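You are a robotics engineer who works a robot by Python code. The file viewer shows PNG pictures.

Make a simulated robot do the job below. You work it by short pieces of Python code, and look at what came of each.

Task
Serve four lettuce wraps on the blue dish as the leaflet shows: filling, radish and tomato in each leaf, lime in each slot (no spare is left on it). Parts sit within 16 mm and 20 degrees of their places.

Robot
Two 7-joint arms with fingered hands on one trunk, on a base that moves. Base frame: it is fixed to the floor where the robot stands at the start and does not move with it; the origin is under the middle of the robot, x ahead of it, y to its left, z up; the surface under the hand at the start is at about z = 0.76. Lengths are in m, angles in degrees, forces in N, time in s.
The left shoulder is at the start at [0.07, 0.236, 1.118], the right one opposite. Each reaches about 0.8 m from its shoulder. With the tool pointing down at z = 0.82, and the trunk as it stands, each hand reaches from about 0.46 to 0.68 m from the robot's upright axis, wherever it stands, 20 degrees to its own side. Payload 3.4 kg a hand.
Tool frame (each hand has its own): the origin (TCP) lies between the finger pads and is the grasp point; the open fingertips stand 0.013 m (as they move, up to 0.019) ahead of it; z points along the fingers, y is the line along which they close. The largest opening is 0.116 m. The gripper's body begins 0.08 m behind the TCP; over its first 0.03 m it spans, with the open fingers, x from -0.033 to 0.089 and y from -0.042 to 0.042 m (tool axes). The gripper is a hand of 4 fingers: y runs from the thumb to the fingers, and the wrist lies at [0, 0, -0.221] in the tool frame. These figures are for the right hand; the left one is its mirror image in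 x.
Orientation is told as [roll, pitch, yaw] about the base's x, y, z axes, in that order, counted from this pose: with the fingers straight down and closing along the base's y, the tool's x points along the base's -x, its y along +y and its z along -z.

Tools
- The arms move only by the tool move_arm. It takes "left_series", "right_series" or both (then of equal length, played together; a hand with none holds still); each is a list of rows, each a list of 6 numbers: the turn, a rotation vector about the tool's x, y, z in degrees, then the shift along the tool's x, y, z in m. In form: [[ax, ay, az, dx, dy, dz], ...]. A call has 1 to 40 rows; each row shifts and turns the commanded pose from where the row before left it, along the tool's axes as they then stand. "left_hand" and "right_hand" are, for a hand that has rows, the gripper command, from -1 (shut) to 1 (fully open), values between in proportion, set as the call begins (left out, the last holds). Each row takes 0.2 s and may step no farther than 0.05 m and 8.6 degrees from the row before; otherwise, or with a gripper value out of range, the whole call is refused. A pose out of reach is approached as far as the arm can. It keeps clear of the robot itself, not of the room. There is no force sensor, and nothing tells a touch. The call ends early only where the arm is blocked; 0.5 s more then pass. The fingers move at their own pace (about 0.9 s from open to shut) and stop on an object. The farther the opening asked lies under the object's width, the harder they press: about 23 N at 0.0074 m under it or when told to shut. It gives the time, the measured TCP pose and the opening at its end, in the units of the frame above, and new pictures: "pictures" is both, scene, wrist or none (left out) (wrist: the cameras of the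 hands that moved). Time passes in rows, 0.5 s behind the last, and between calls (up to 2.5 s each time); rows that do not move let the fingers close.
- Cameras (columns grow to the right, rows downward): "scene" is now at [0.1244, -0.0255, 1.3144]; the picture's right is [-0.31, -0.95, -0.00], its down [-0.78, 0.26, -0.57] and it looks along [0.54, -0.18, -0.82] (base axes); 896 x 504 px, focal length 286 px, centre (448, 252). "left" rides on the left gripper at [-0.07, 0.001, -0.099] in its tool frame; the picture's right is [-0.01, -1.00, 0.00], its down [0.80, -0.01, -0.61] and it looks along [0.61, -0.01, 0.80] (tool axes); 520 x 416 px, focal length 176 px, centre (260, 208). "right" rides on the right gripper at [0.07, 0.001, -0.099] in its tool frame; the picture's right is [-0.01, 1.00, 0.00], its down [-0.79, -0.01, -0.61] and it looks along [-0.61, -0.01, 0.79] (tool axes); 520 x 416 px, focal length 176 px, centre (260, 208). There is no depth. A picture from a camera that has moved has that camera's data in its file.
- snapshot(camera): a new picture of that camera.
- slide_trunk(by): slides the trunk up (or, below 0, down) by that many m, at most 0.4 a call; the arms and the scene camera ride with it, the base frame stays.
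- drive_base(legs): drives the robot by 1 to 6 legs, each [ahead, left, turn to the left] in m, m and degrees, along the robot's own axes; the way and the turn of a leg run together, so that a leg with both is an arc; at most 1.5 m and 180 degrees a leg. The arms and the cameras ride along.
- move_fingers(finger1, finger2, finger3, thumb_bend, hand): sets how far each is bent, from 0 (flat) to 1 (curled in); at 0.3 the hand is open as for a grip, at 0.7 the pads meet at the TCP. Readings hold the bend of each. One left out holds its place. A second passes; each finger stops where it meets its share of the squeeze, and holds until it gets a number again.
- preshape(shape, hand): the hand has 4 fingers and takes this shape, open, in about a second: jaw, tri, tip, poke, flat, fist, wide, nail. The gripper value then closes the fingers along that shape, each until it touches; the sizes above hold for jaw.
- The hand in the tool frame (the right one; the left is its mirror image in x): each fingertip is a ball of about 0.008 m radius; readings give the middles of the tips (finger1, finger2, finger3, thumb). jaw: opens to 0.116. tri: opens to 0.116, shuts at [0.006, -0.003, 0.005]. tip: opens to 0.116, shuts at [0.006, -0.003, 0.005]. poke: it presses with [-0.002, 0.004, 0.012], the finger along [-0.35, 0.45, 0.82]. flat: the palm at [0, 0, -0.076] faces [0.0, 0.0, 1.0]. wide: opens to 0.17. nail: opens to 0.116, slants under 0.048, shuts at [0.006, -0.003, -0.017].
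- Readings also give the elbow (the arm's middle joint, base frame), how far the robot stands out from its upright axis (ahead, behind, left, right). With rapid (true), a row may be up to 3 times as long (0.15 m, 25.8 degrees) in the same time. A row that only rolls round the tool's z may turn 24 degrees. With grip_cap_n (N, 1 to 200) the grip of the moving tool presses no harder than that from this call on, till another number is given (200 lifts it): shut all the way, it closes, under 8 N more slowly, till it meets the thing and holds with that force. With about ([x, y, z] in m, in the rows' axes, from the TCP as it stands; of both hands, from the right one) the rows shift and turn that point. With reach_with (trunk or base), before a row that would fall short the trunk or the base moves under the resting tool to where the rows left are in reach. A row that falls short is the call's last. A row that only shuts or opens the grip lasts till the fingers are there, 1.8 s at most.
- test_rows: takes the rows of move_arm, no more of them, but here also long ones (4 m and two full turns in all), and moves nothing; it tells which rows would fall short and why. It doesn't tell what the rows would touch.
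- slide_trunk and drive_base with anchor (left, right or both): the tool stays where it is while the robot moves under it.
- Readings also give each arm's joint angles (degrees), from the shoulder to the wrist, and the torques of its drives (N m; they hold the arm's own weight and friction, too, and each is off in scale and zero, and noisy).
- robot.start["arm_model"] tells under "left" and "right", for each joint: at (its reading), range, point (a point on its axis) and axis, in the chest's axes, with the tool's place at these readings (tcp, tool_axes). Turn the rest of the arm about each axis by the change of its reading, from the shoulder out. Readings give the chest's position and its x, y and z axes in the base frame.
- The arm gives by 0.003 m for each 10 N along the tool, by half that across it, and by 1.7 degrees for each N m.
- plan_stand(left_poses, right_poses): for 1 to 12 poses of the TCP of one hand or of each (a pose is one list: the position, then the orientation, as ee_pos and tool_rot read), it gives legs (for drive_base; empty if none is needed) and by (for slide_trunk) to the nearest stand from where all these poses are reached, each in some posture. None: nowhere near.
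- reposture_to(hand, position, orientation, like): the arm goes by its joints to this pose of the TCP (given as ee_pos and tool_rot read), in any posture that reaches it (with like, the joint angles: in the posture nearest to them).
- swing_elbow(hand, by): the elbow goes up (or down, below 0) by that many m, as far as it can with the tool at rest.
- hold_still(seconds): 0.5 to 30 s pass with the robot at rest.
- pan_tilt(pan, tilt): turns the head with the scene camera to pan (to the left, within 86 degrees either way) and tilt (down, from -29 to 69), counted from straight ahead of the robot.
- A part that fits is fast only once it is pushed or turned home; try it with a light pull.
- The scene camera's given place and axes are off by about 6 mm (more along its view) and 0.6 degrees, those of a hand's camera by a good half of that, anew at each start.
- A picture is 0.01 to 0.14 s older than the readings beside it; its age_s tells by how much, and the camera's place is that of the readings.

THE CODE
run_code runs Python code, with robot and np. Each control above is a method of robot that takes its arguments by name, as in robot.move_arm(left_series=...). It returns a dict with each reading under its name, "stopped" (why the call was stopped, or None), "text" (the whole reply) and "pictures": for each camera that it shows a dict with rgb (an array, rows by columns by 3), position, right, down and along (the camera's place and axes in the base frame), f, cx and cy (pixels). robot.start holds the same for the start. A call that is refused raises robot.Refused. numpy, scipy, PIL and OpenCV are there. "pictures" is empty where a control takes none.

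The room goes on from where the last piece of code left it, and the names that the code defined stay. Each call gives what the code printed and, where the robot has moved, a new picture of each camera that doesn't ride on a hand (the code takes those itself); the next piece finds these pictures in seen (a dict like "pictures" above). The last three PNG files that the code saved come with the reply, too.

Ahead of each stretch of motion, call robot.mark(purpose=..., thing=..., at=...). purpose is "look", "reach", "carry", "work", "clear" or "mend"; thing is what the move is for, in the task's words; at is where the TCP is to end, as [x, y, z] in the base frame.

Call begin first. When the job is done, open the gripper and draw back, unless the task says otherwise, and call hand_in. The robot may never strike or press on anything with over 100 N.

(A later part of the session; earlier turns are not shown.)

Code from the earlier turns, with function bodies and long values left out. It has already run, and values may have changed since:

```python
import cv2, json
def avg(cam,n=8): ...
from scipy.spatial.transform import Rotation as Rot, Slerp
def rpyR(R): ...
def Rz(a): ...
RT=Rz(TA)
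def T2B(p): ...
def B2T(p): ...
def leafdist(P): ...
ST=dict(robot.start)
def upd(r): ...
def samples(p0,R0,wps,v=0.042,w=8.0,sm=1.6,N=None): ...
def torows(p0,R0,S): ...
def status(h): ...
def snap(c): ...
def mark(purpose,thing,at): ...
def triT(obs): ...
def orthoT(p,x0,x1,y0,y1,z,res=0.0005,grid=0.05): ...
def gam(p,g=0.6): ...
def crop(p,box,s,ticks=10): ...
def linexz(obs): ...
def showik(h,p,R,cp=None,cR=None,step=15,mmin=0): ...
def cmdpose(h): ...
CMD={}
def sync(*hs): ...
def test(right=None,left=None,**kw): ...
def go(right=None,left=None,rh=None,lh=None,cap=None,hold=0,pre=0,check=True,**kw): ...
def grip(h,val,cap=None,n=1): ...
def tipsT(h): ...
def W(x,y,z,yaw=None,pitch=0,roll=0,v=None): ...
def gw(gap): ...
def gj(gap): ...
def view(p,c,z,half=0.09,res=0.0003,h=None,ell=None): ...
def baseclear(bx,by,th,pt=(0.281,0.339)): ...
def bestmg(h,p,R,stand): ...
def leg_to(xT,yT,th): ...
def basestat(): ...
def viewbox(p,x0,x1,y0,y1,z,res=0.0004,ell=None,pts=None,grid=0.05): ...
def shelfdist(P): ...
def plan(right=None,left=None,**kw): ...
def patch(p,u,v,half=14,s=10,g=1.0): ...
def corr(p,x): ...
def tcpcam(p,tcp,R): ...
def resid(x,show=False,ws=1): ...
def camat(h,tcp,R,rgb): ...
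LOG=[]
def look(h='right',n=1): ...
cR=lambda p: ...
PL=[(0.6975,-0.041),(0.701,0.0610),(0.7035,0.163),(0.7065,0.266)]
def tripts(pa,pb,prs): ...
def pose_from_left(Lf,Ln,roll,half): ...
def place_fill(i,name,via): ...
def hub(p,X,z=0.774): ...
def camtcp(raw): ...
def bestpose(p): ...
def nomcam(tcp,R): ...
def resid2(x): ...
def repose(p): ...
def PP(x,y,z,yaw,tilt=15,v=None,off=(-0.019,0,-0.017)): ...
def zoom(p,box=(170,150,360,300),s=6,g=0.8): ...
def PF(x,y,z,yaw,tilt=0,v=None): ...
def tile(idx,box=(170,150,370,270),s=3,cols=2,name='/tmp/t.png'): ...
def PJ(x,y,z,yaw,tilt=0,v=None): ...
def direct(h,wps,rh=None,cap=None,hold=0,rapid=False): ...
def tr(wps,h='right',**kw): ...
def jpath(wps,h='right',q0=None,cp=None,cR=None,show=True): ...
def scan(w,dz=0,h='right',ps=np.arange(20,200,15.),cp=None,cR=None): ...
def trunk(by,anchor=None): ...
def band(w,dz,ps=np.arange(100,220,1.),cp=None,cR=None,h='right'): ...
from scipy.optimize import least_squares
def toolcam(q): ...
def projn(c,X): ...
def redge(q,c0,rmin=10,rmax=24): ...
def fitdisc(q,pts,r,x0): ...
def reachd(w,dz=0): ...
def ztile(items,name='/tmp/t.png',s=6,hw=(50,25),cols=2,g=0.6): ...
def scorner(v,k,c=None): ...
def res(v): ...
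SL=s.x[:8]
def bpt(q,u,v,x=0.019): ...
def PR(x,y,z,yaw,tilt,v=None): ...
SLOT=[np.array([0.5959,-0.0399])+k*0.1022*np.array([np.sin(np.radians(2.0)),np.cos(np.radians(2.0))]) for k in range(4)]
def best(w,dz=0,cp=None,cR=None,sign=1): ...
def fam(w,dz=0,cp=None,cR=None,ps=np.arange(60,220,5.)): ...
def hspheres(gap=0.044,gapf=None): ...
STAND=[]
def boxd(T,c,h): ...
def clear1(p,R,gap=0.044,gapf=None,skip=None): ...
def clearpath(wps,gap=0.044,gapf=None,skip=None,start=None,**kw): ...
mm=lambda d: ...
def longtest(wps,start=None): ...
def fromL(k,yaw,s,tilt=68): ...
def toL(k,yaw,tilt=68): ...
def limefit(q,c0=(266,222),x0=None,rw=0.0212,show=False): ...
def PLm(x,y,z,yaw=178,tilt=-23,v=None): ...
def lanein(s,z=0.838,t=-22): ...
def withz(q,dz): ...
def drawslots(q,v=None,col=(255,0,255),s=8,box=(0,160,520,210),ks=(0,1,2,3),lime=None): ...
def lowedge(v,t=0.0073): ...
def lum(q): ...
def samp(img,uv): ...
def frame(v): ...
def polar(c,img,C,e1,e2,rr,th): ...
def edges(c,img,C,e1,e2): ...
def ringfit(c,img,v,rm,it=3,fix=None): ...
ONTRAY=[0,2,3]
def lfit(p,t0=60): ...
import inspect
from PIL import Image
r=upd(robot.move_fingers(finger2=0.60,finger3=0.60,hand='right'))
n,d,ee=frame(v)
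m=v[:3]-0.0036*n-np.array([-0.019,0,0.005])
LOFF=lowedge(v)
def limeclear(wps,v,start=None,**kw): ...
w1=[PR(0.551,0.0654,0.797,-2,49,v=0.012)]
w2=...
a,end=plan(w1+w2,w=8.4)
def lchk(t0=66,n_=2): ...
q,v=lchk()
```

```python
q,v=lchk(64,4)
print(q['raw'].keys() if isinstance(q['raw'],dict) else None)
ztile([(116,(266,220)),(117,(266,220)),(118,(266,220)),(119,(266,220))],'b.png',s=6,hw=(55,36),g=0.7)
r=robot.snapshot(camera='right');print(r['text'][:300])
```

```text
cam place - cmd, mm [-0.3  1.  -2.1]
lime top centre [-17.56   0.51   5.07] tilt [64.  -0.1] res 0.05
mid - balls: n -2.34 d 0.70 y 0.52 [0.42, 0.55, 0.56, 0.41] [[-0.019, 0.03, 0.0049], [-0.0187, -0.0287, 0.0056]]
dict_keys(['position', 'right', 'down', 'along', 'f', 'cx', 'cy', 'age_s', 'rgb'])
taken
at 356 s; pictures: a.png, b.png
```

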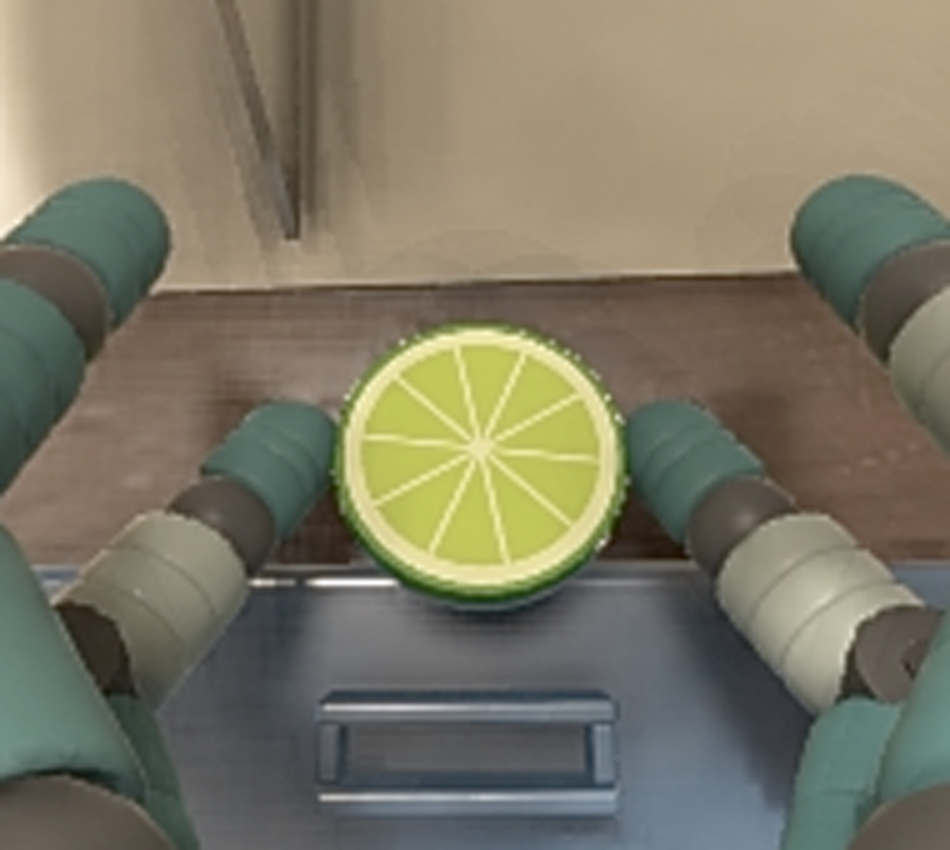

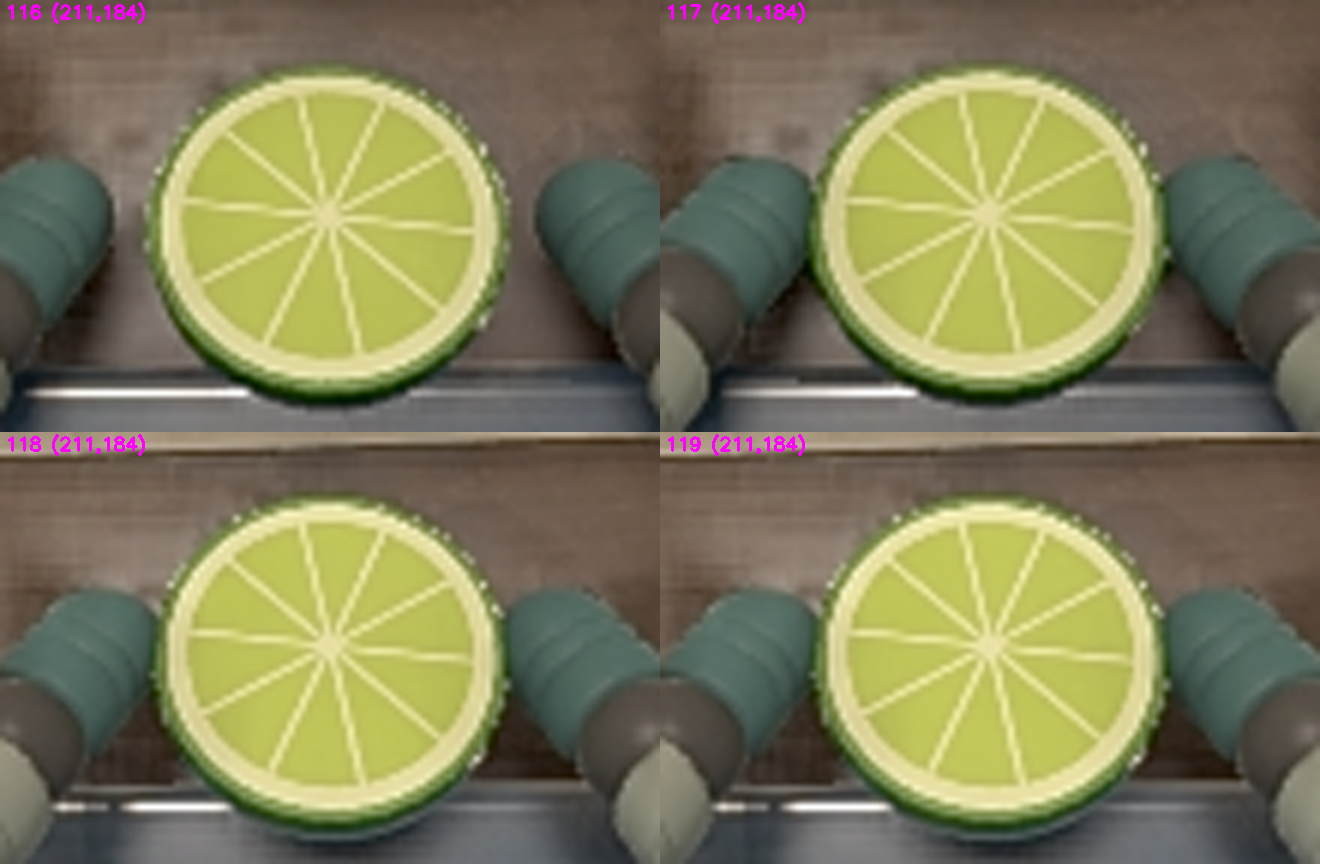

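```python
for i in range(92,120):
    q=LOG[i]
    try:
        P,R=q['cmd'];pr=B2T(P+R@np.array([-0.019,0,0.005]));rp=rpyR(RT.T@R)
        v,ri,ro,e=ringfit(toolcam(q),lum(q),np.array([-0.018,0,0.005,np.radians(66),0]),0.0199,it=5)
        n,d,ee=frame(v);m=v[:3]-0.0036*n-np.array([-0.019,0,0.005])
        t=q['tips']
        print(i,pr.round(4),rp.round(0),'n %.2f d %.2f y %.2f tilt %.1f %.1f res %.2f'%(1000*m@n,1000*m@d,1000*m[1],*np.degrees(v[3:]),e),'gapR %.1f gapF %.1f'%(1000*(t[1][1]-t[2][1])-16,1000*(t[0][1]-t[3][1])-16))
    except Exception as ex: print(i,'x',ex)
ztile([(i,(266,220)) for i in range(96,112)],'b.png',s=3,hw=(55,40),cols=4,g=0.7)
```

```text
92 [0.6526 0.1648 0.8207] [  0.  -4. 178.] n -0.93 d -0.20 y -1.38 tilt 69.3 -16.0 res 0.41 gapR 3.5 gapF 12.2
93 [0.6516 0.1651 0.8282] [  0.  -4. 178.] n -4.97 d 1.03 y -0.22 tilt 51.7 18.3 res 0.56 gapR 22.5 gapF 23.2
94 [ 0.4896 -0.435   0.8007] [  0.  -4. 180.] n -2.74 d -1.05 y -2.29 tilt 71.8 13.8 res 0.67 gapR 23.5 gapF 23.2
95 [ 0.4896 -0.4346  0.7799] [  0.  -4. 180.] n -1.68 d -1.49 y -0.06 tilt 56.1 -26.2 res 0.24 gapR 3.4 gapF 11.6
96 [0.6521 0.2658 0.8207] [  0.  -4. 178.] n -1.49 d 1.59 y -0.66 tilt 77.0 1.3 res 0.42 gapR 3.4 gapF 11.6
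97 [0.6496 0.2648 0.8282] [  0.  -4. 178.] n -5.34 d 3.71 y -2.09 tilt 63.7 18.5 res 0.42 gapR 26.2 gapF 26.4
98 [ 0.4735 -0.35    0.795 ] [ 0. 68. 57.] n -13.88 d 3.94 y 0.66 tilt 64.7 0.5 res 0.42 gapR 53.8 gapF 53.0
99 [ 0.4739 -0.3502  0.7755] [ 0. 68. 57.] n -3.03 d -0.67 y 0.37 tilt 68.1 -0.8 res 0.07 gapR 53.8 gapF 53.0
100 [ 0.474 -0.35   0.775] [-0. 68. 57.] n -4.66 d 0.24 y -0.62 tilt 65.9 -0.9 res 0.06 gapR 43.2 gapF 39.2
101 [ 0.585 -0.19   0.835] [  0.  -3. 155.] n -5.03 d 0.66 y -0.50 tilt 64.0 -0.6 res 0.05 gapR 43.2 gapF 39.2
102 [0.6024 0.0615 0.8177] [  0. -22. 178.] n -5.02 d 0.76 y -0.45 tilt 61.1 -0.9 res 0.04 gapR 43.2 gapF 39.2
103 [0.6033 0.0616 0.8116] [  0. -26. 178.] n -5.09 d 0.78 y -0.43 tilt 60.6 -0.8 res 0.05 gapR 43.2 gapF 39.2
104 [0.6027 0.0616 0.8   ] [  0. -26. 178.] n -0.25 d -1.95 y 0.20 tilt 60.0 8.8 res 0.65 gapR 37.8 gapF 35.8
105 [0.595 0.06  0.845] [ 0.  5. 90.] n 8.95 d -9.66 y -1.58 tilt 83.1 6.0 res 0.64 gapR 54.6 gapF 53.9
106 [0.543 0.067 0.79 ] [-0. 49. -2.] n -17.44 d 5.88 y -2.19 tilt 56.2 5.2 res 0.10 gapR 54.6 gapF 53.9
107 [0.5387 0.0657 0.7687] [-0. 49. -2.] n -4.19 d 0.07 y 0.01 tilt 47.2 -0.9 res 0.04 gapR 54.6 gapF 79.3
108 [0.5387 0.0657 0.7687] [-0. 49. -2.] n -1.68 d 0.10 y -0.56 tilt 51.3 4.6 res 0.05 gapR 54.6 gapF 80.4
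109 [0.5387 0.0657 0.7694] [ 0. 49. -2.] n -4.14 d 0.05 y 0.02 tilt 47.4 -1.2 res 0.04 gapR 53.2 gapF 80.4
110 [0.5387 0.0657 0.7699] [ 0. 49. -2.] n -4.10 d -0.12 y 0.27 tilt 44.8 7.6 res 0.06 gapR 42.9 gapF 80.4
111 [0.546 0.066 0.795] [-0. 48. -0.] n -2.32 d -0.10 y -0.25 tilt 48.3 9.3 res 0.08 gapR 41.0 gapF 80.4
112 [0.574  0.0622 0.8015] [  0. -20. 178.] n -6.21 d -0.53 y 0.13 tilt 41.9 9.2 res 0.05 gapR 41.0 gapF 80.4
113 [0.59   0.0622 0.803 ] [  0. -20. 178.] n -1.83 d -1.11 y 0.88 tilt 77.6 -3.3 res 0.51 gapR 39.1 gapF 80.4
114 [0.555 0.067 0.797] [ 0. 44. -2.] n -22.12 d 12.41 y -1.82 tilt 61.2 -0.4 res 0.06 gapR 50.6 gapF 80.4
115 [0.555 0.067 0.797] [ 0. 44. -2.] n -22.17 d 12.43 y -1.81 tilt 61.2 -0.3 res 0.05 gapR 50.6 gapF 80.4
116 [0.5496 0.0654 0.772 ] [-0. 49. -2.] n 0.03 d -0.70 y 0.10 tilt 66.6 -0.2 res 0.03 gapR 52.7 gapF 80.4
117 [0.5496 0.0654 0.772 ] [-0. 49. -2.] n -1.33 d 0.22 y 0.26 tilt 65.2 -0.3 res 0.04 gapR 42.7 gapF 80.4
118 [0.551  0.0654 0.797 ] [-0. 49. -2.] n -2.34 d 0.70 y 0.52 tilt 63.9 -0.1 res 0.05 gapR 42.7 gapF 80.4
119 [0.551  0.0654 0.797 ] [-0. 49. -2.] n -2.33 d 0.69 y 0.51 tilt 64.0 -0.1 res 0.05 gapR 42.7 gapF 80.4
at 356 s; pictures: b.png
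```

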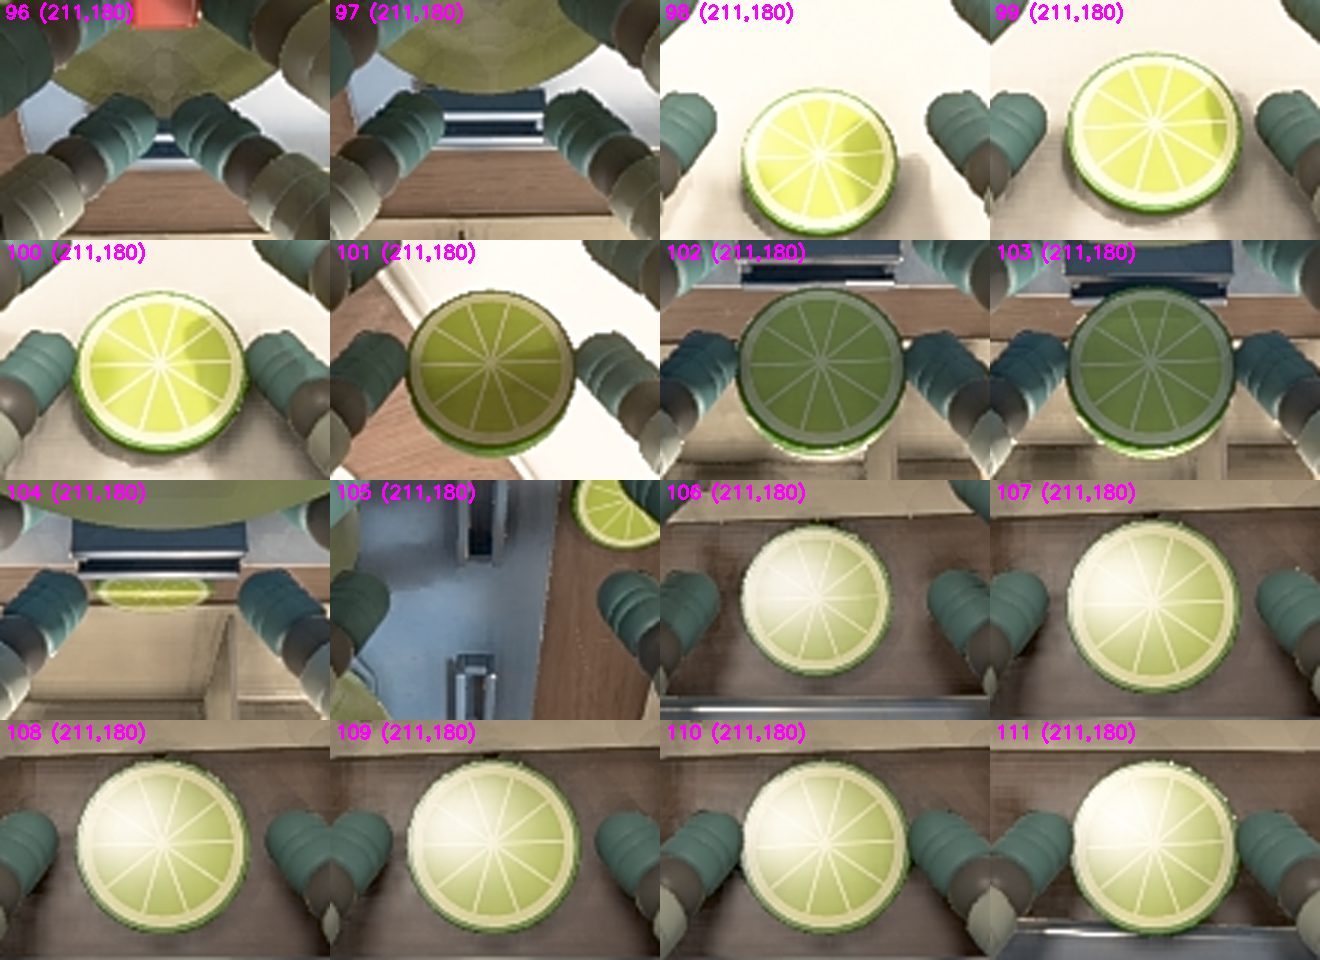

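```python
r=upd(robot.move_arm(right_series=[[0.]*6],grip_cap_n=3));print(ST['time_s'],ST['right_shape'])
q,v=lchk(64,3)
```

```text
355.9 fingers
cam place - cmd, mm [-0.1  0.9 -2.2]
lime top centre [-17.52   0.51   5.04] tilt [64.1 -0.1] res 0.05
mid - balls: n -2.29 d 0.68 y 0.52 [0.42, 0.55, 0.56, 0.41] [[-0.019, 0.03, 0.0049], [-0.0187, -0.0287, 0.0056]]
at 356 s; pictures: scene, a.png
```

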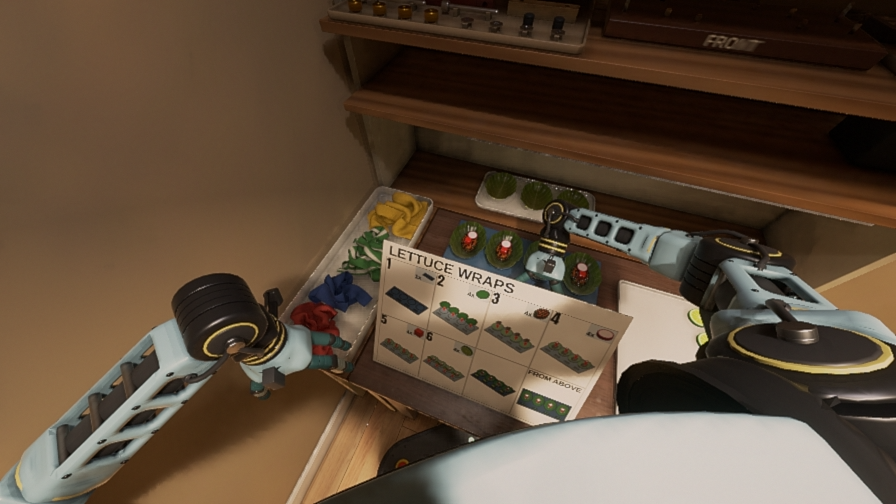

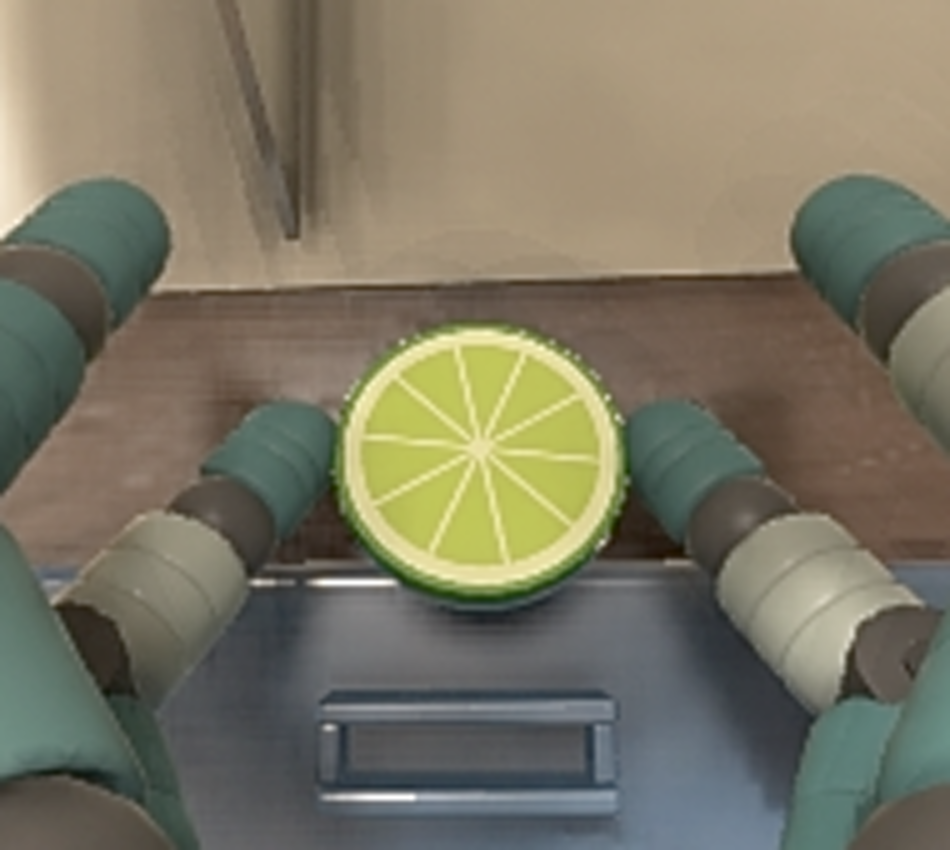

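```python
VL=v.copy();LOFF=lowedge(v);print(LOFF)
w2=[PR(0.559,0.066,0.815,10,45),PR(0.578,0.063,0.83,45,27),PR(0.595,0.06,0.84,90,5),PR(0.59,0.06,0.84,135,-6),PR(0.582,0.0622,0.834,168,-17),PLm(0.5985,0.0622,0.798,178,-25,v=0.012)]
print(clearpath(w2,0.044,0.08,w=8.4));print(limeclear(w2,v,w=8.4))
mark('carry','lime slice to slot 2',w2[-1][0])
go(right=w2,w=8.4)
q,v=lchk(63,4)
Image.fromarray(drawslots(withz(q,-0.0015),box=(200,160,330,260),s=8)).save('b.png')
```

```text
[-0.01096243  0.0005103   0.02686601]
({'floor': (26, 25), 'rim': (149, 19), 'lime': (306, 24), 'leaf': (16, 25), 'slot': (29, 25), 'stand': (1000, 0), 'leaflet': (12, 5), 'shelf': (16, 24)}, 26)
{'slot': (13, 25), 'leaf': (34, 12), 'leaflet': (23, 0), 'zmin': (29, 0), 'stand': (1000, 0)}
R T=[0.6193, 0.0632, 0.8162] rpyT=[-0.2, -25.0, 177.8] gap=0.0820 q=[46, 63, -71, 81, -85, 81, -37] psi=93 elbowT=[0.535, -0.155, 1.144] clear=0.149 chestT=[0.103, 0.097, 1.239] t=361.7
   err mm [-0.5  1.2 -1.5]
cam place - cmd, mm [-0.2  0.5 -2.9]
lime top centre [-17.83   0.45   5.61] tilt [63.6 -0.2] res 0.03
mid - balls: n -2.83 d 1.06 y 0.46 [0.42, 0.55, 0.56, 0.41] [[-0.019, 0.03, 0.0049], [-0.0191, -0.0285, 0.0056]]
at 362 s; pictures: scene, a.png, b.png
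```

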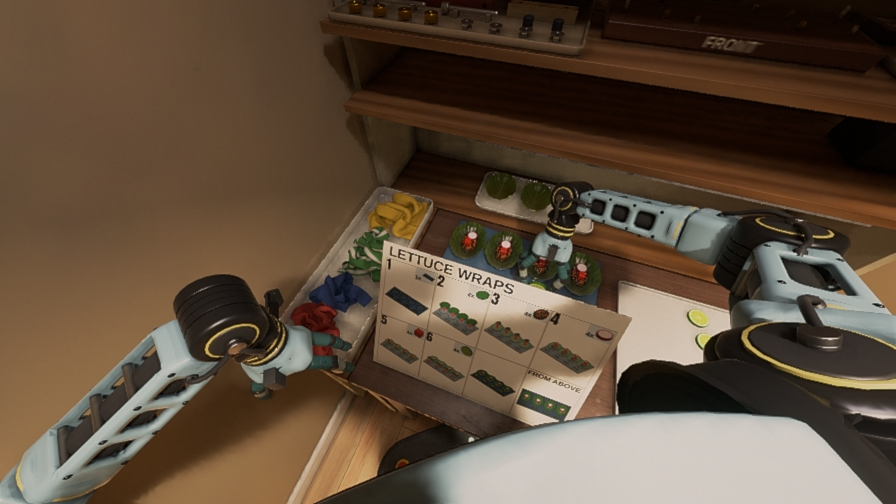

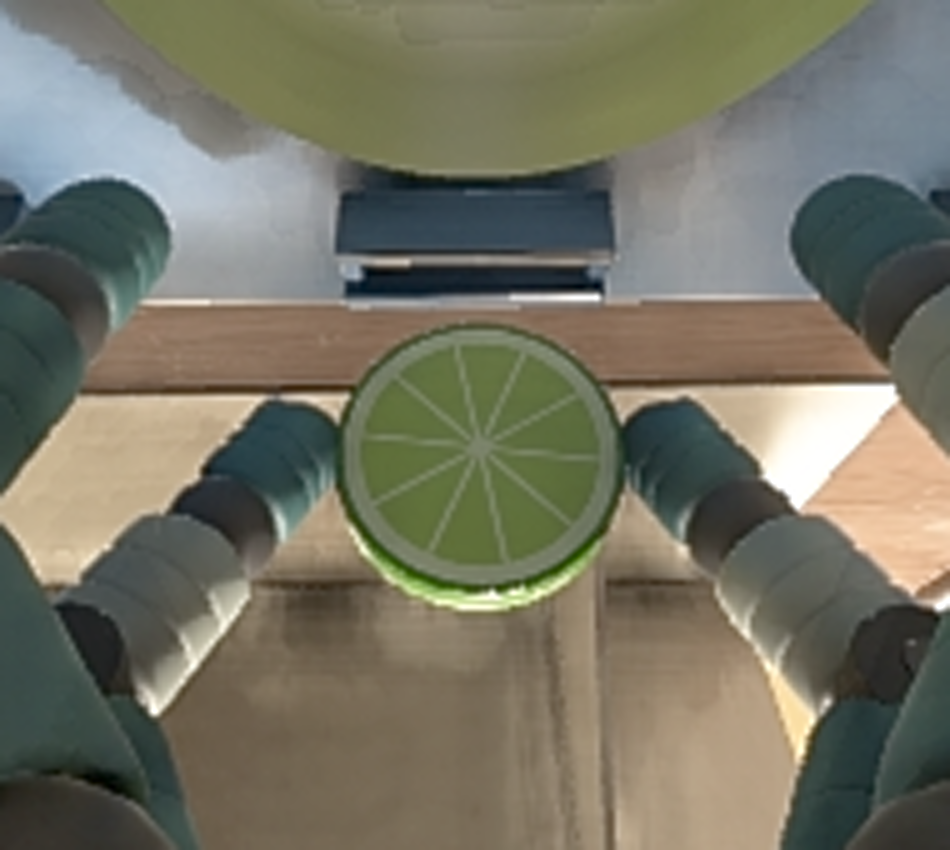

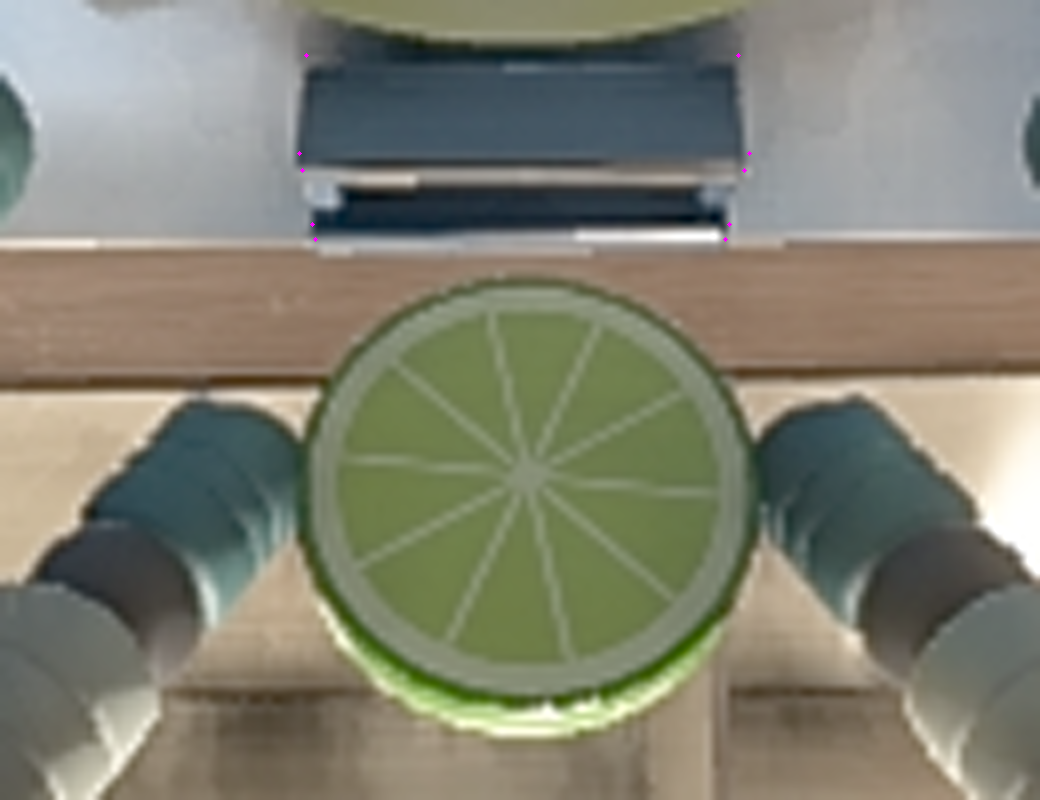

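```python
q=LOG[-1];print(len(LOG)-1)
a=gam(q,0.6)['rgb'][120:260,0:520].astype(np.uint8)
Image.fromarray(cv2.resize(a,None,fx=3,fy=3,interpolation=cv2.INTER_CUBIC)).save('a.png')
ims=[]
for i,box in ((116,(225,265,305,305)),(118,(225,260,305,300)),(115,(222,252,302,292)),(121,(225,160,305,200))):
    a=gam(LOG[i],0.6)['rgb'][box[1]:box[3],box[0]:box[2]].astype(np.uint8);ims.append(cv2.resize(a,None,fx=9,fy=9,interpolation=cv2.INTER_NEAREST))
Image.fromarray(np.vstack([np.hstack(ims[:2]),np.hstack(ims[2:])])).save('b.png')
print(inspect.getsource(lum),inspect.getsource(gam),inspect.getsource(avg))
```

```text
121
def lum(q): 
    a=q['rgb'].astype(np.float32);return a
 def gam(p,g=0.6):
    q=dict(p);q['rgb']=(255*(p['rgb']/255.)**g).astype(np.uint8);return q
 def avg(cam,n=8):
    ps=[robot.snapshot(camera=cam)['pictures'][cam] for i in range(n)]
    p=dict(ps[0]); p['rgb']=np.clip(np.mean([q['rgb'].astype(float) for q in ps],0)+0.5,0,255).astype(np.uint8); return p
at 362 s; pictures: a.png, b.png
```

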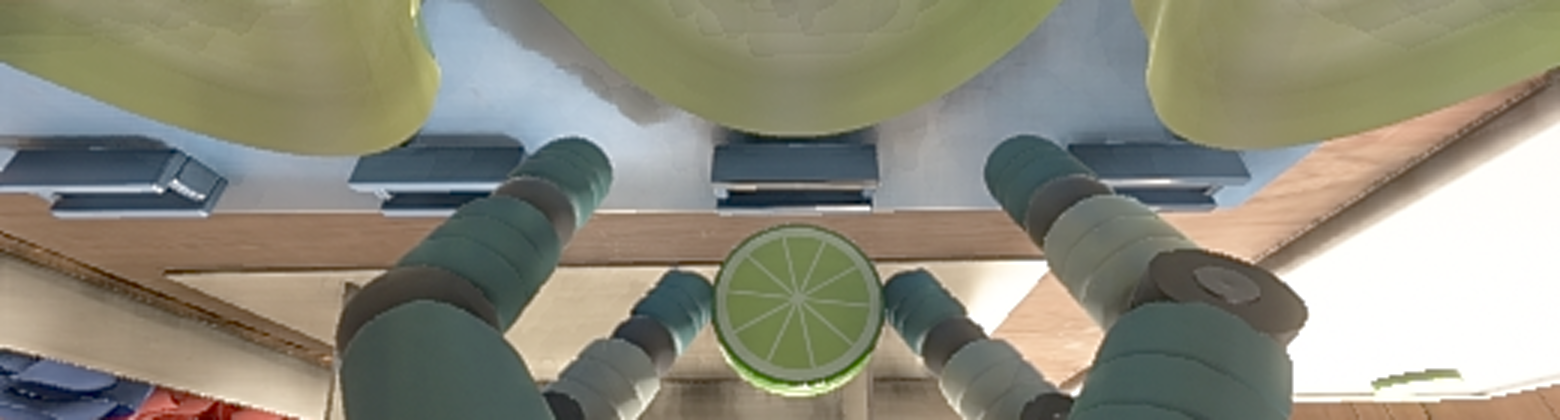

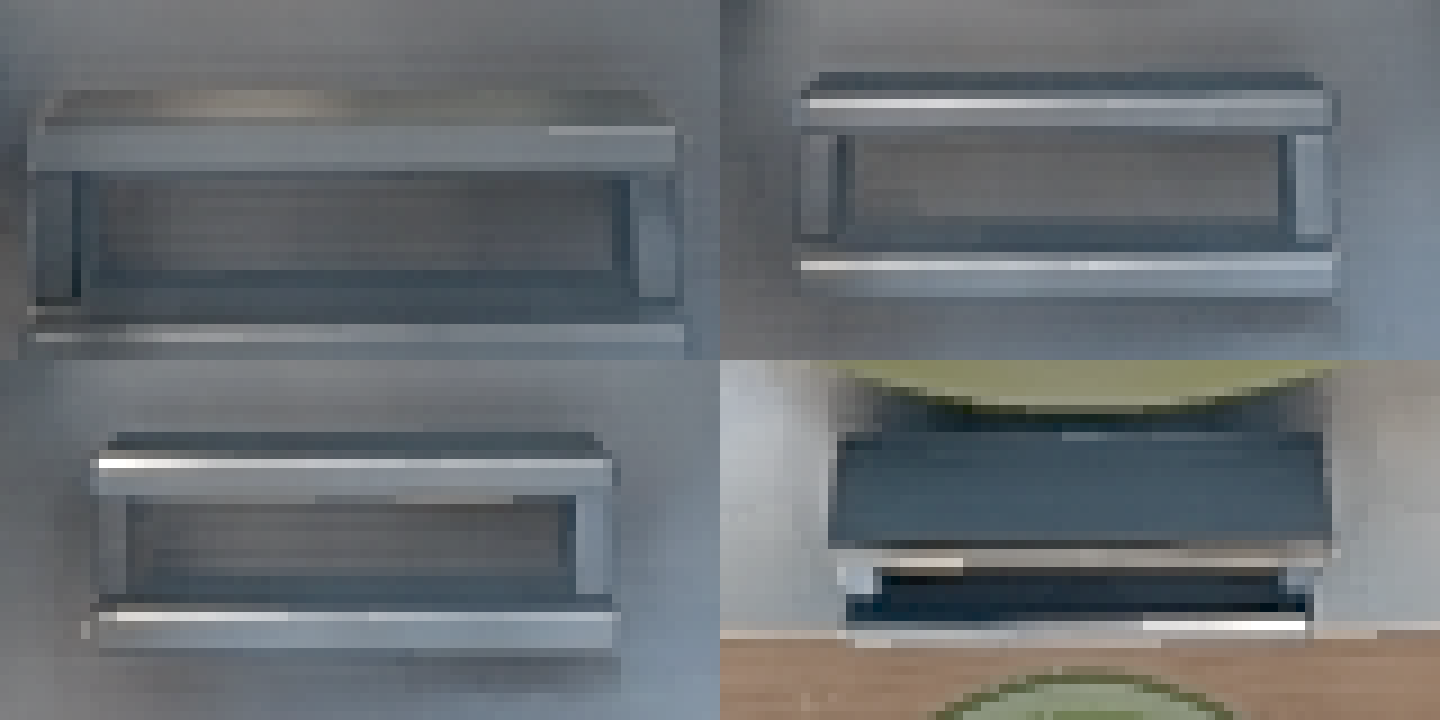

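```python
from scipy.ndimage import map_coordinates
def slotpt(k,dx,dy,z,w=np.zeros(5),k0=1):
    c=np.array([*SLOT[k],0])+Rz(SL[2])@np.array([dx,dy,0])+np.array([0,0,z]);o=np.array([*SLOT[k0],SL[7]])
    return T2B(o+Rot.from_rotvec([w[3],0,w[4]]).apply(c-o)+w[:3])
def slotsamples():
    g,tw,L,z0,z1=SL[3:8];S=[]
    for k in range(4):
        for y in np.linspace(-0.016,0.016,17):
            S.append((k,'fo',(g/2+tw,y,z1),(0,1),+1));S.append((k,'fi',(g/2,y,z1),(0,1),-1));S.append((k,'ni',(-g/2,y,z1),(0,1),+1))
        for z in np.linspace(z0+0.004,z1-0.0015,9):
            S.append((k,'L',(g/2+tw,L/2,z),(1,0),-1));S.append((k,'R',(g/2+tw,-L/2,z),(1,0),+1))
    return S
def slotfit(q,k0,w0=None,show=True,use=None,its=3,prior=True):
    img=q['rgb'].astype(np.float32);Y=(img.mean(2)/255)**0.8*255;w=np.array([0,0,0.0025,0,0]) if w0 is None else w0.copy();S=slotsamples()
    blue=(img[...,2]>=img[...,1]-4)
    for it in range(its):
        obs=[]
        for k,nm,p,nv,sg in S:
            if use and (k,nm) not in use: continue
            if nm=='L' and k<k0 or nm=='R' and k>k0: continue
            uv=projn(q,slotpt(k,*p,w,k0))[0]
            if not(4<uv[0]<516): continue
            t=np.arange(-3,3.01,0.1);xs=uv[0]+t*nv[0]-.5;ys=uv[1]+t*nv[1]-.5
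            dark=(int(uv[1]-sg*2*nv[1]),int(uv[0]-sg*2*nv[0]))
            if not blue[dark]: continue
            if nm in 'LR' and not blue[int(uv[1]),int(uv[0]+sg*3)] and k!=0: continue
            pr=map_coordinates(Y,[ys,xs],order=1);gr=sg*np.gradient(pr)*10;m=np.abs(t)<(1.6 if it==0 else 1.2);j=np.where(m)[0][gr[m].argmax()]
            if gr[j]<14: continue
            mm_=(np.abs(t-t[j])<1.6)&(gr>0);tt=(t[mm_]*gr[mm_]).sum()/gr[mm_].sum()
            obs.append((k,nm,p,nv,uv@np.array(nv)+tt,uv+tt*np.array(nv)))
        def res(w):
            r=[(projn(q,slotpt(k,*p,w,k0))[0]@np.array(nv)-u)*(1 if (k==k0 or nm in 'LR') else 0.5) for k,nm,p,nv,u,_ in obs]
            return np.r_[r,w[3]/0.01,w[4]/0.01]
        s=least_squares(res,w,loss='soft_l1',f_scale=0.3,x_scale=[1e-3]*3+[0.01]*2);w=s.x
    r=s.fun[:-2];out={}
    for o,e in zip(obs,r): out.setdefault((o[0],o[1]),[]).append(e)
    print({'%d%s'%k:(len(e),round(float(np.median(e)),2)) for k,e in out.items()})
    c=np.array([*SLOT[k0],SL[7]])+w[:3];print('mouth in cmd frame',c.round(4),'w',(1000*w[:3]).round(2),np.degrees(w[3:]).round(2))
    if show:
        y0=int(np.median([o[5][1] for o in obs]))-25;a=gam(q,0.6)['rgb'][y0:y0+50].astype(np.uint8);ims=[]
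        for x0 in (0,174,346):
            b=cv2.resize(a[:,x0:x0+174],None,fx=8,fy=8,interpolation=cv2.INTER_CUBIC).copy()
            for o in obs:
                cv2.circle(b,(int((o[5][0]-x0)*8),int((o[5][1]-y0)*8)),2,(255,0,255),-1)
            ims.append(b)
        Image.fromarray(np.vstack(ims)).save('b.png')
    return w,c
def edgeT(q,v): 
    P,R=q['cmd'];n,d,e=frame(v);return B2T(P+R@lowedge(v)),B2T(R@n)
w,c=slotfit(LOG[121],1)
print('lime lower edge, cmd frame',*[x.round(4) for x in edgeT(LOG[121],v)])
for i in (102,103,104):
    print(i);w_,c_=slotfit(LOG[i],1,show=False)
    if i<104: vv=lfit(LOG[i],62);print('   edge',*[x.round(4) for x in edgeT(LOG[i],vv)])
```

```text
{'0fo': (17, 0.15), '0ni': (8, 0.26), '0fi': (16, 0.08), '0R': (9, 0.03), '1fo': (17, -0.46), '1fi': (17, -0.33), '1ni': (17, 0.59), '1L': (9, 0.08), '1R': (9, -0.08), '2fo': (17, 0.16), '2fi': (17, -0.09), '2ni': (9, 0.1), '2L': (9, -0.02), '3fo': (17, 0.03), '3fi': (14, -0.04), '3ni': (17, 0.19)}
mouth in cmd frame [0.5991 0.0626 0.7874] w [-0.4   0.37  2.76] [-0.18  0.54]
lime lower edge, cmd frame [0.5982 0.0623 0.7976] [ 0.9992 -0.0314  0.0249]
102
{'0fo': (17, 0.16), '0ni': (13, 0.15), '0fi': (16, 0.05), '0R': (9, -0.05), '1fo': (17, -0.35), '1fi': (17, -0.41), '1ni': (17, 0.56), '1R': (9, 0.02), '2fo': (17, 0.11), '2fi': (17, -0.05), '2ni': (16, 0.14), '2L': (9, -0.02), '3fo': (17, 0.01), '3fi': (16, -0.08), '3ni': (17, 0.17)}
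mouth in cmd frame [0.5993 0.0625 0.7867] w [-0.18  0.3   2.08] [0.01 0.25]
lime top centre [-19.87  -0.51   6.34] tilt [61.2 -1. ] res 0.05
   edge [0.6001 0.0621 0.794 ] [ 0.9929 -0.0178  0.118 ]
103
{'0fo': (17, 0.03), '0ni': (4, 0.04), '0fi': (14, -0.47), '0R': (4, -0.06), '1fo': (16, 0.4), '1fi': (13, 1.08), '1ni': (6, -0.18), '1R': (9, -0.0), '1L': (7, 0.1), '2fo': (17, -0.11), '2fi': (17, -0.41), '2ni': (13, 0.01), '2L': (4, -0.02), '3fo': (15, 0.1), '3fi': (13, -0.29), '3ni': (17, 0.17)}
mouth in cmd frame [0.5986 0.0626 0.7864] w [-0.9   0.33  1.75] [-0.3   0.34]
lime top centre [-19.91  -0.49   6.41] tilt [60.5 -0.8] res 0.05
   edge [0.5996 0.0622 0.7881] [ 0.998  -0.0201  0.0603]
104
{'0fo': (7, -0.01), '0fi': (6, -0.2), '0R': (2, -0.12), '1fo': (17, 0.04), '1fi': (17, -0.39), '1ni': (17, 0.34), '1L': (8, 0.0), '1R': (8, 0.05), '2fo': (16, 0.04), '2fi': (14, -0.28), '2ni': (7, 0.07), '3fo': (11, 0.07), '3fi': (13, -0.22), '3ni': (17, 0.12)}
mouth in cmd frame [0.5986 0.0627 0.7867] w [-0.91  0.42  2.09] [-0.3   0.36]
at 362 s; pictures: b.png
```

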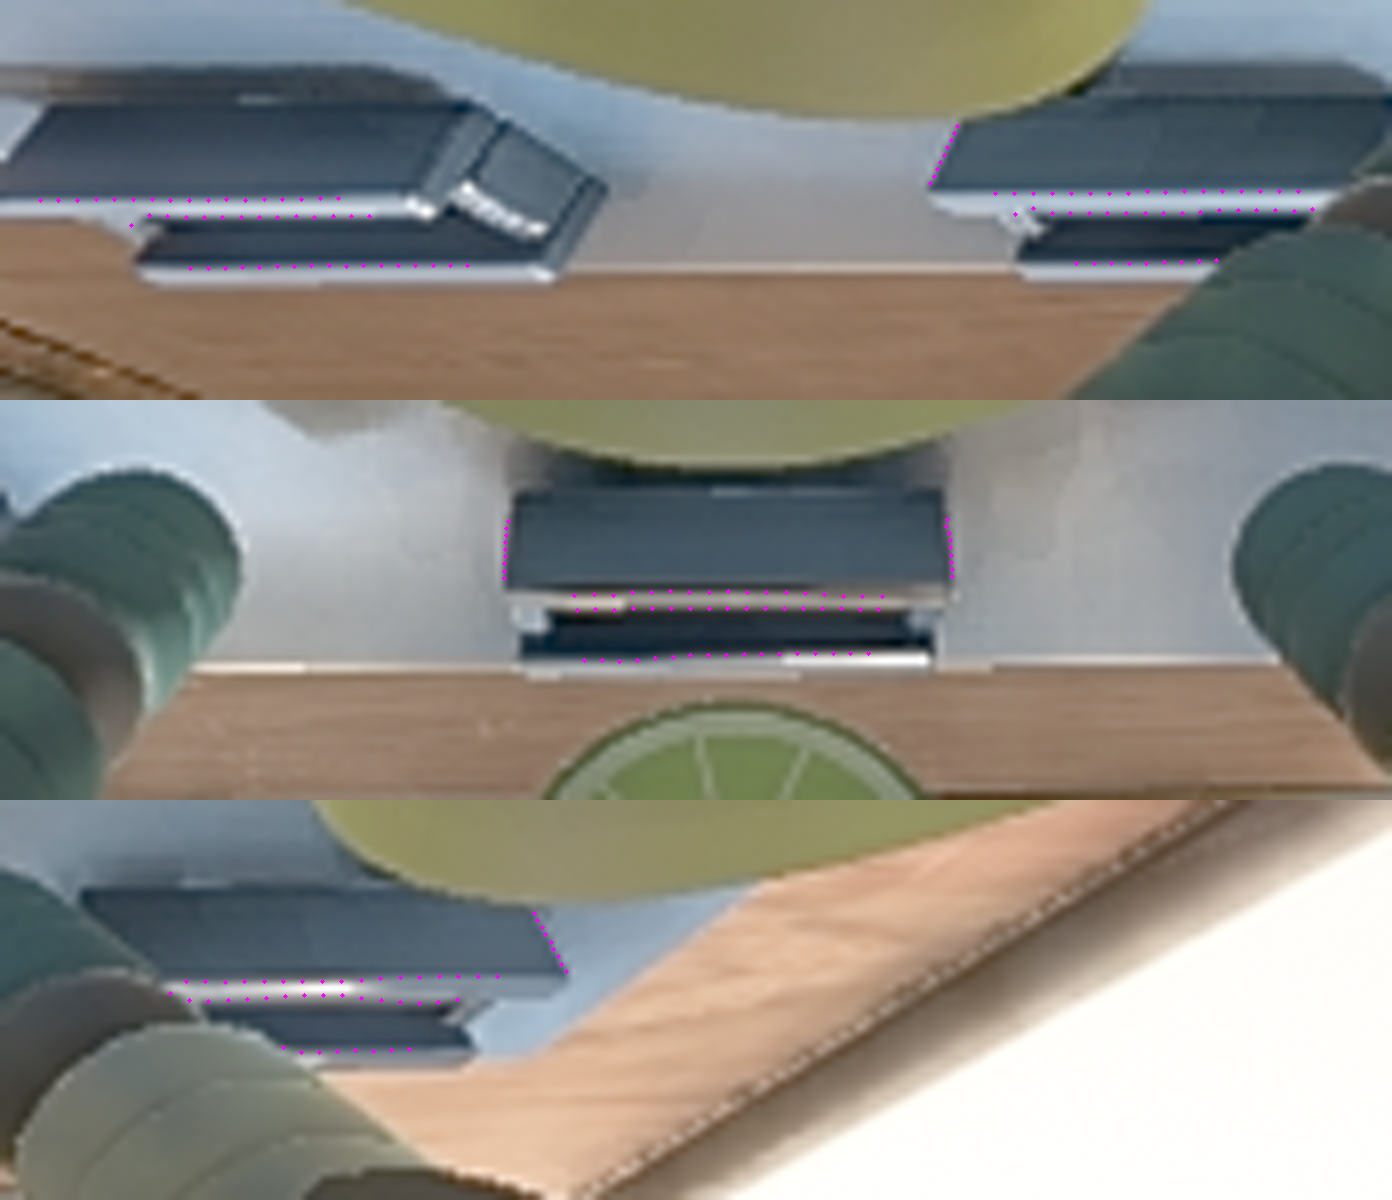

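```python
c_=toolcam(LOG[121]);n,d,e=frame(v)
for t in (0,0.006,0.007,0.008): print(t,(projn(c_,v[:3]-0.0225*d-t*n)[0]-[200,160])*8,(projn(c_,v[:3]+0.0225*d-t*n)[0]-[200,160])*8)
VL=v.copy();LOFF=lowedge(v)
wps=[PLm(0.5987,0.0626,z,178,-25.5) for z in (0.7925,0.788,0.7856)]
print(clearpath(wps,0.044,0.08))
mark('carry','lime slice into slot 2',wps[-1][0])
direct('right',wps)
def slotchk(k,t0=63,n_=4):
    q=look('right',n_);v=lfit(q,t0);n,d,ee=frame(v);m=v[:3]-0.0036*n-np.array([-0.019,0,0.005]);print('mid - balls: n %.2f d %.2f y %.2f'%(1000*m@n,1000*m@d,1000*m[1]),ST['right_fingertips'][1:3])
    w,c=slotfit(q,k,show=False);E,N=edgeT(q,v);print('edge',E.round(4),'normal',N.round(3),'edge - mouth mm',(1000*Rz(-SL[2])@(E-c)).round(2))
    a=gam(q,0.6)['rgb'][165:265,205:330].astype(np.uint8);Image.fromarray(cv2.resize(a,None,fx=9,fy=9,interpolation=cv2.INTER_CUBIC)).save('a.png');return q,v,c
q,v,c=slotchk(1)
```

```text
0 [532.01279041 708.7824805 ] [524.50544215 276.81985186]
0.006 [530.29842128 723.4996022 ] [523.28096443 304.97941189]
0.007 [530.0262239  725.83629966] [523.08529943 309.47915924]
0.008 [529.75768465 728.1415937 ] [522.89192598 313.92620737]
({'floor': (13, 1), 'rim': (146, 1), 'lime': (304, 1), 'leaf': (10, 1), 'slot': (17, 1), 'stand': (1000, 0), 'leaflet': (86, 1), 'shelf': (22, 0)}, 2)
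R T=[0.6202, 0.0643, 0.8034] rpyT=[0.2, -25.5, 177.7] gap=0.0820 q=[46, 61, -71, 78, -85, 81, -39] psi=94 elbowT=[0.536, -0.148, 1.14] clear=0.145 chestT=[0.103, 0.097, 1.239] t=362.7
   err mm [-0.3  2.  -2.1] tips [[0.0192, 0.0492, 0.0046], [-0.019, 0.03, 0.0049], [-0.0191, -0.0285, 0.0056], [0.0179, -0.0472, 0.0048]]
cam place - cmd, mm [-0.4  0.7 -1.7]
lime top centre [-18.08   0.45   5.26] tilt [62.7  0.1] res 0.05
mid - balls: n -2.90 d 0.66 y 0.44 [[-0.019, 0.03, 0.0049], [-0.0191, -0.0285, 0.0056]]
{'0fo': (14, -0.18), '0fi': (8, -0.64), '0ni': (4, -0.43), '0R': (5, 0.01), '1fo': (14, 0.31), '1fi': (8, 1.08), '1ni': (4, -0.39), '1L': (9, -0.09), '1R': (9, 0.08), '2fo': (12, -0.17), '2fi': (11, -0.3), '2ni': (5, -0.07), '2L': (4, -0.01), '3fo': (14, 0.02), '3fi': (12, -0.19), '3ni': (17, 0.0)}
mouth in cmd frame [0.5985 0.0623 0.786 ] w [-0.95  0.06  1.43] [0.17 0.62]
edge [0.599  0.0626 0.786 ] normal [ 0.999 -0.036  0.032] edge - mouth mm [ 0.46  0.31 -0.08]
at 363 s; pictures: scene, a.png
```

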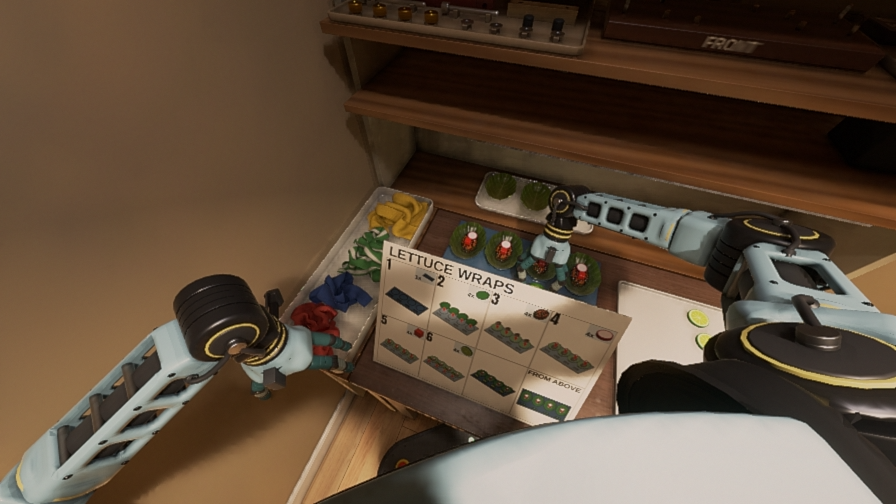

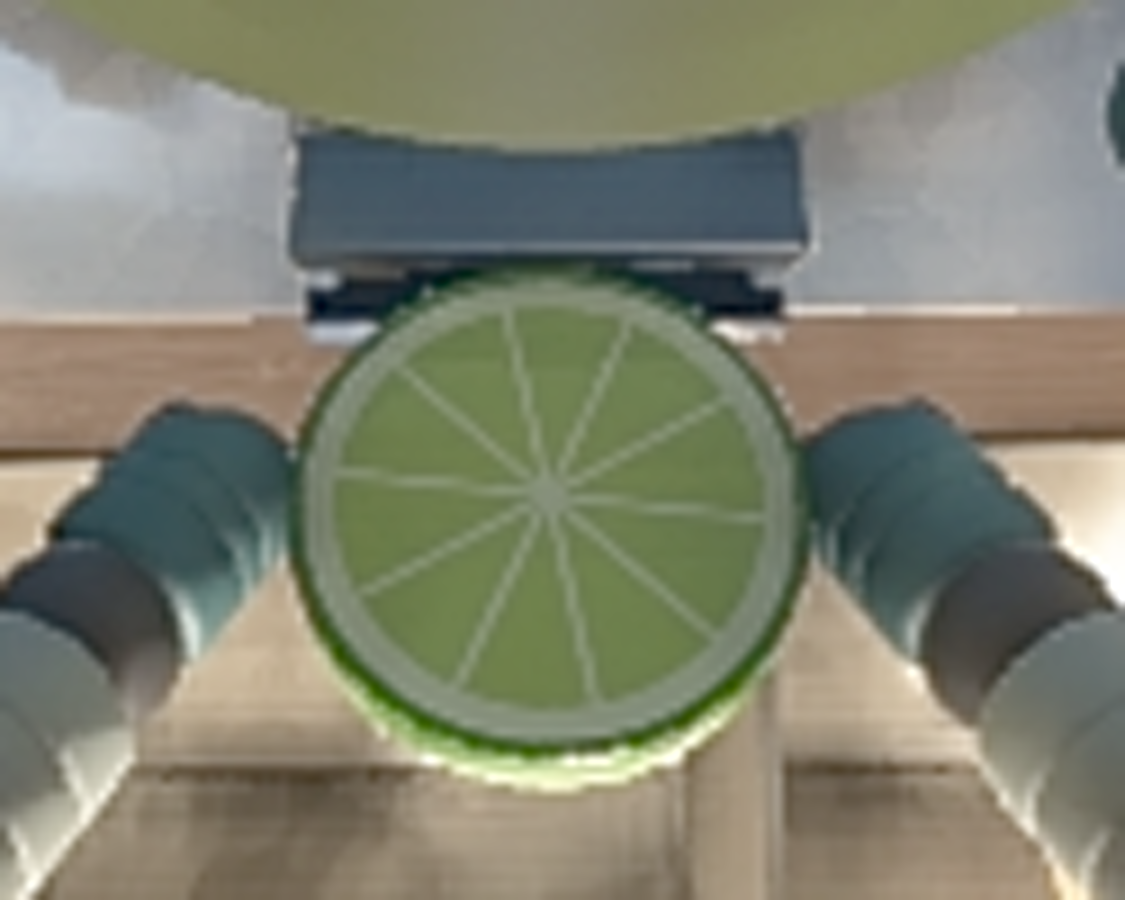

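```python
def overlay(q,v,w,k,box=(230,180,302,260),s=14,ts=(0,0.007,0.010),Rr=0.0225,g=0.6):
    a=gam(q,g)['rgb'][box[1]:box[3],box[0]:box[2]].astype(np.uint8);a=cv2.resize(a,None,fx=s,fy=s,interpolation=cv2.INTER_CUBIC).copy()
    c_=toolcam(q);n,d,e=frame(v);th=np.radians(np.arange(0,360,6.))
    for t,col in zip(ts,((255,0,0),(255,0,255),(0,0,255))):
        for uv in (projn(c_,v[:3]-t*n+Rr*(np.cos(th)[:,None]*d+np.sin(th)[:,None]*e))-box[:2])*s: cv2.circle(a,(int(uv[0]),int(uv[1])),2,col,-1)
    if w is not None:
        g_,tw,L,z0,z1=SL[3:8]
        for dx in (g_/2+tw,g_/2,-g_/2,-g_/2-tw):
            for y in np.linspace(-L/2,L/2,13):
                uv=(projn(q,slotpt(k,dx,y,z1,w,k))[0]-box[:2])*s;cv2.circle(a,(int(uv[0]),int(uv[1])),2,(255,255,0),-1)
    return a
w122,_=slotfit(LOG[122],1,show=False);w121,_=slotfit(LOG[121],1,show=False)
v122=lfit(LOG[122],63);v121=lfit(LOG[121],63)
Image.fromarray(overlay(LOG[122],v122,w122,1)).save('a.png')
Image.fromarray(np.hstack([overlay(LOG[115],lfit(LOG[115],61) if False else ringfit(toolcam(LOG[115]),lum(LOG[115]),np.array([-0.030,-0.0018,0.025,np.radians(61),0]),0.0199,it=5)[0],None,1,box=(232,185,296,249),s=11),overlay(LOG[116],lfit(LOG[116],66),None,1,box=(232,190,300,254),s=11)])).save('b.png')
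```

```text
{'0fo': (14, -0.18), '0fi': (8, -0.64), '0ni': (4, -0.43), '0R': (5, 0.01), '1fo': (14, 0.31), '1fi': (8, 1.08), '1ni': (4, -0.39), '1L': (9, -0.09), '1R': (9, 0.08), '2fo': (12, -0.17), '2fi': (11, -0.3), '2ni': (5, -0.07), '2L': (4, -0.01), '3fo': (14, 0.02), '3fi': (12, -0.19), '3ni': (17, 0.0)}
mouth in cmd frame [0.5985 0.0623 0.786 ] w [-0.95  0.06  1.43] [0.17 0.62]
{'0fo': (17, 0.15), '0ni': (8, 0.26), '0fi': (16, 0.08), '0R': (9, 0.03), '1fo': (17, -0.46), '1fi': (17, -0.33), '1ni': (17, 0.59), '1L': (9, 0.08), '1R': (9, -0.08), '2fo': (17, 0.16), '2fi': (17, -0.09), '2ni': (9, 0.1), '2L': (9, -0.02), '3fo': (17, 0.03), '3fi': (14, -0.04), '3ni': (17, 0.19)}
mouth in cmd frame [0.5991 0.0626 0.7874] w [-0.4   0.37  2.76] [-0.18  0.54]
lime top centre [-18.08   0.45   5.26] tilt [62.7  0.1] res 0.05
lime top centre [-17.83   0.45   5.61] tilt [63.6 -0.2] res 0.03
lime top centre [-15.96   0.08   2.92] tilt [66.5 -0.2] res 0.03
at 363 s; pictures: a.png, b.png
```

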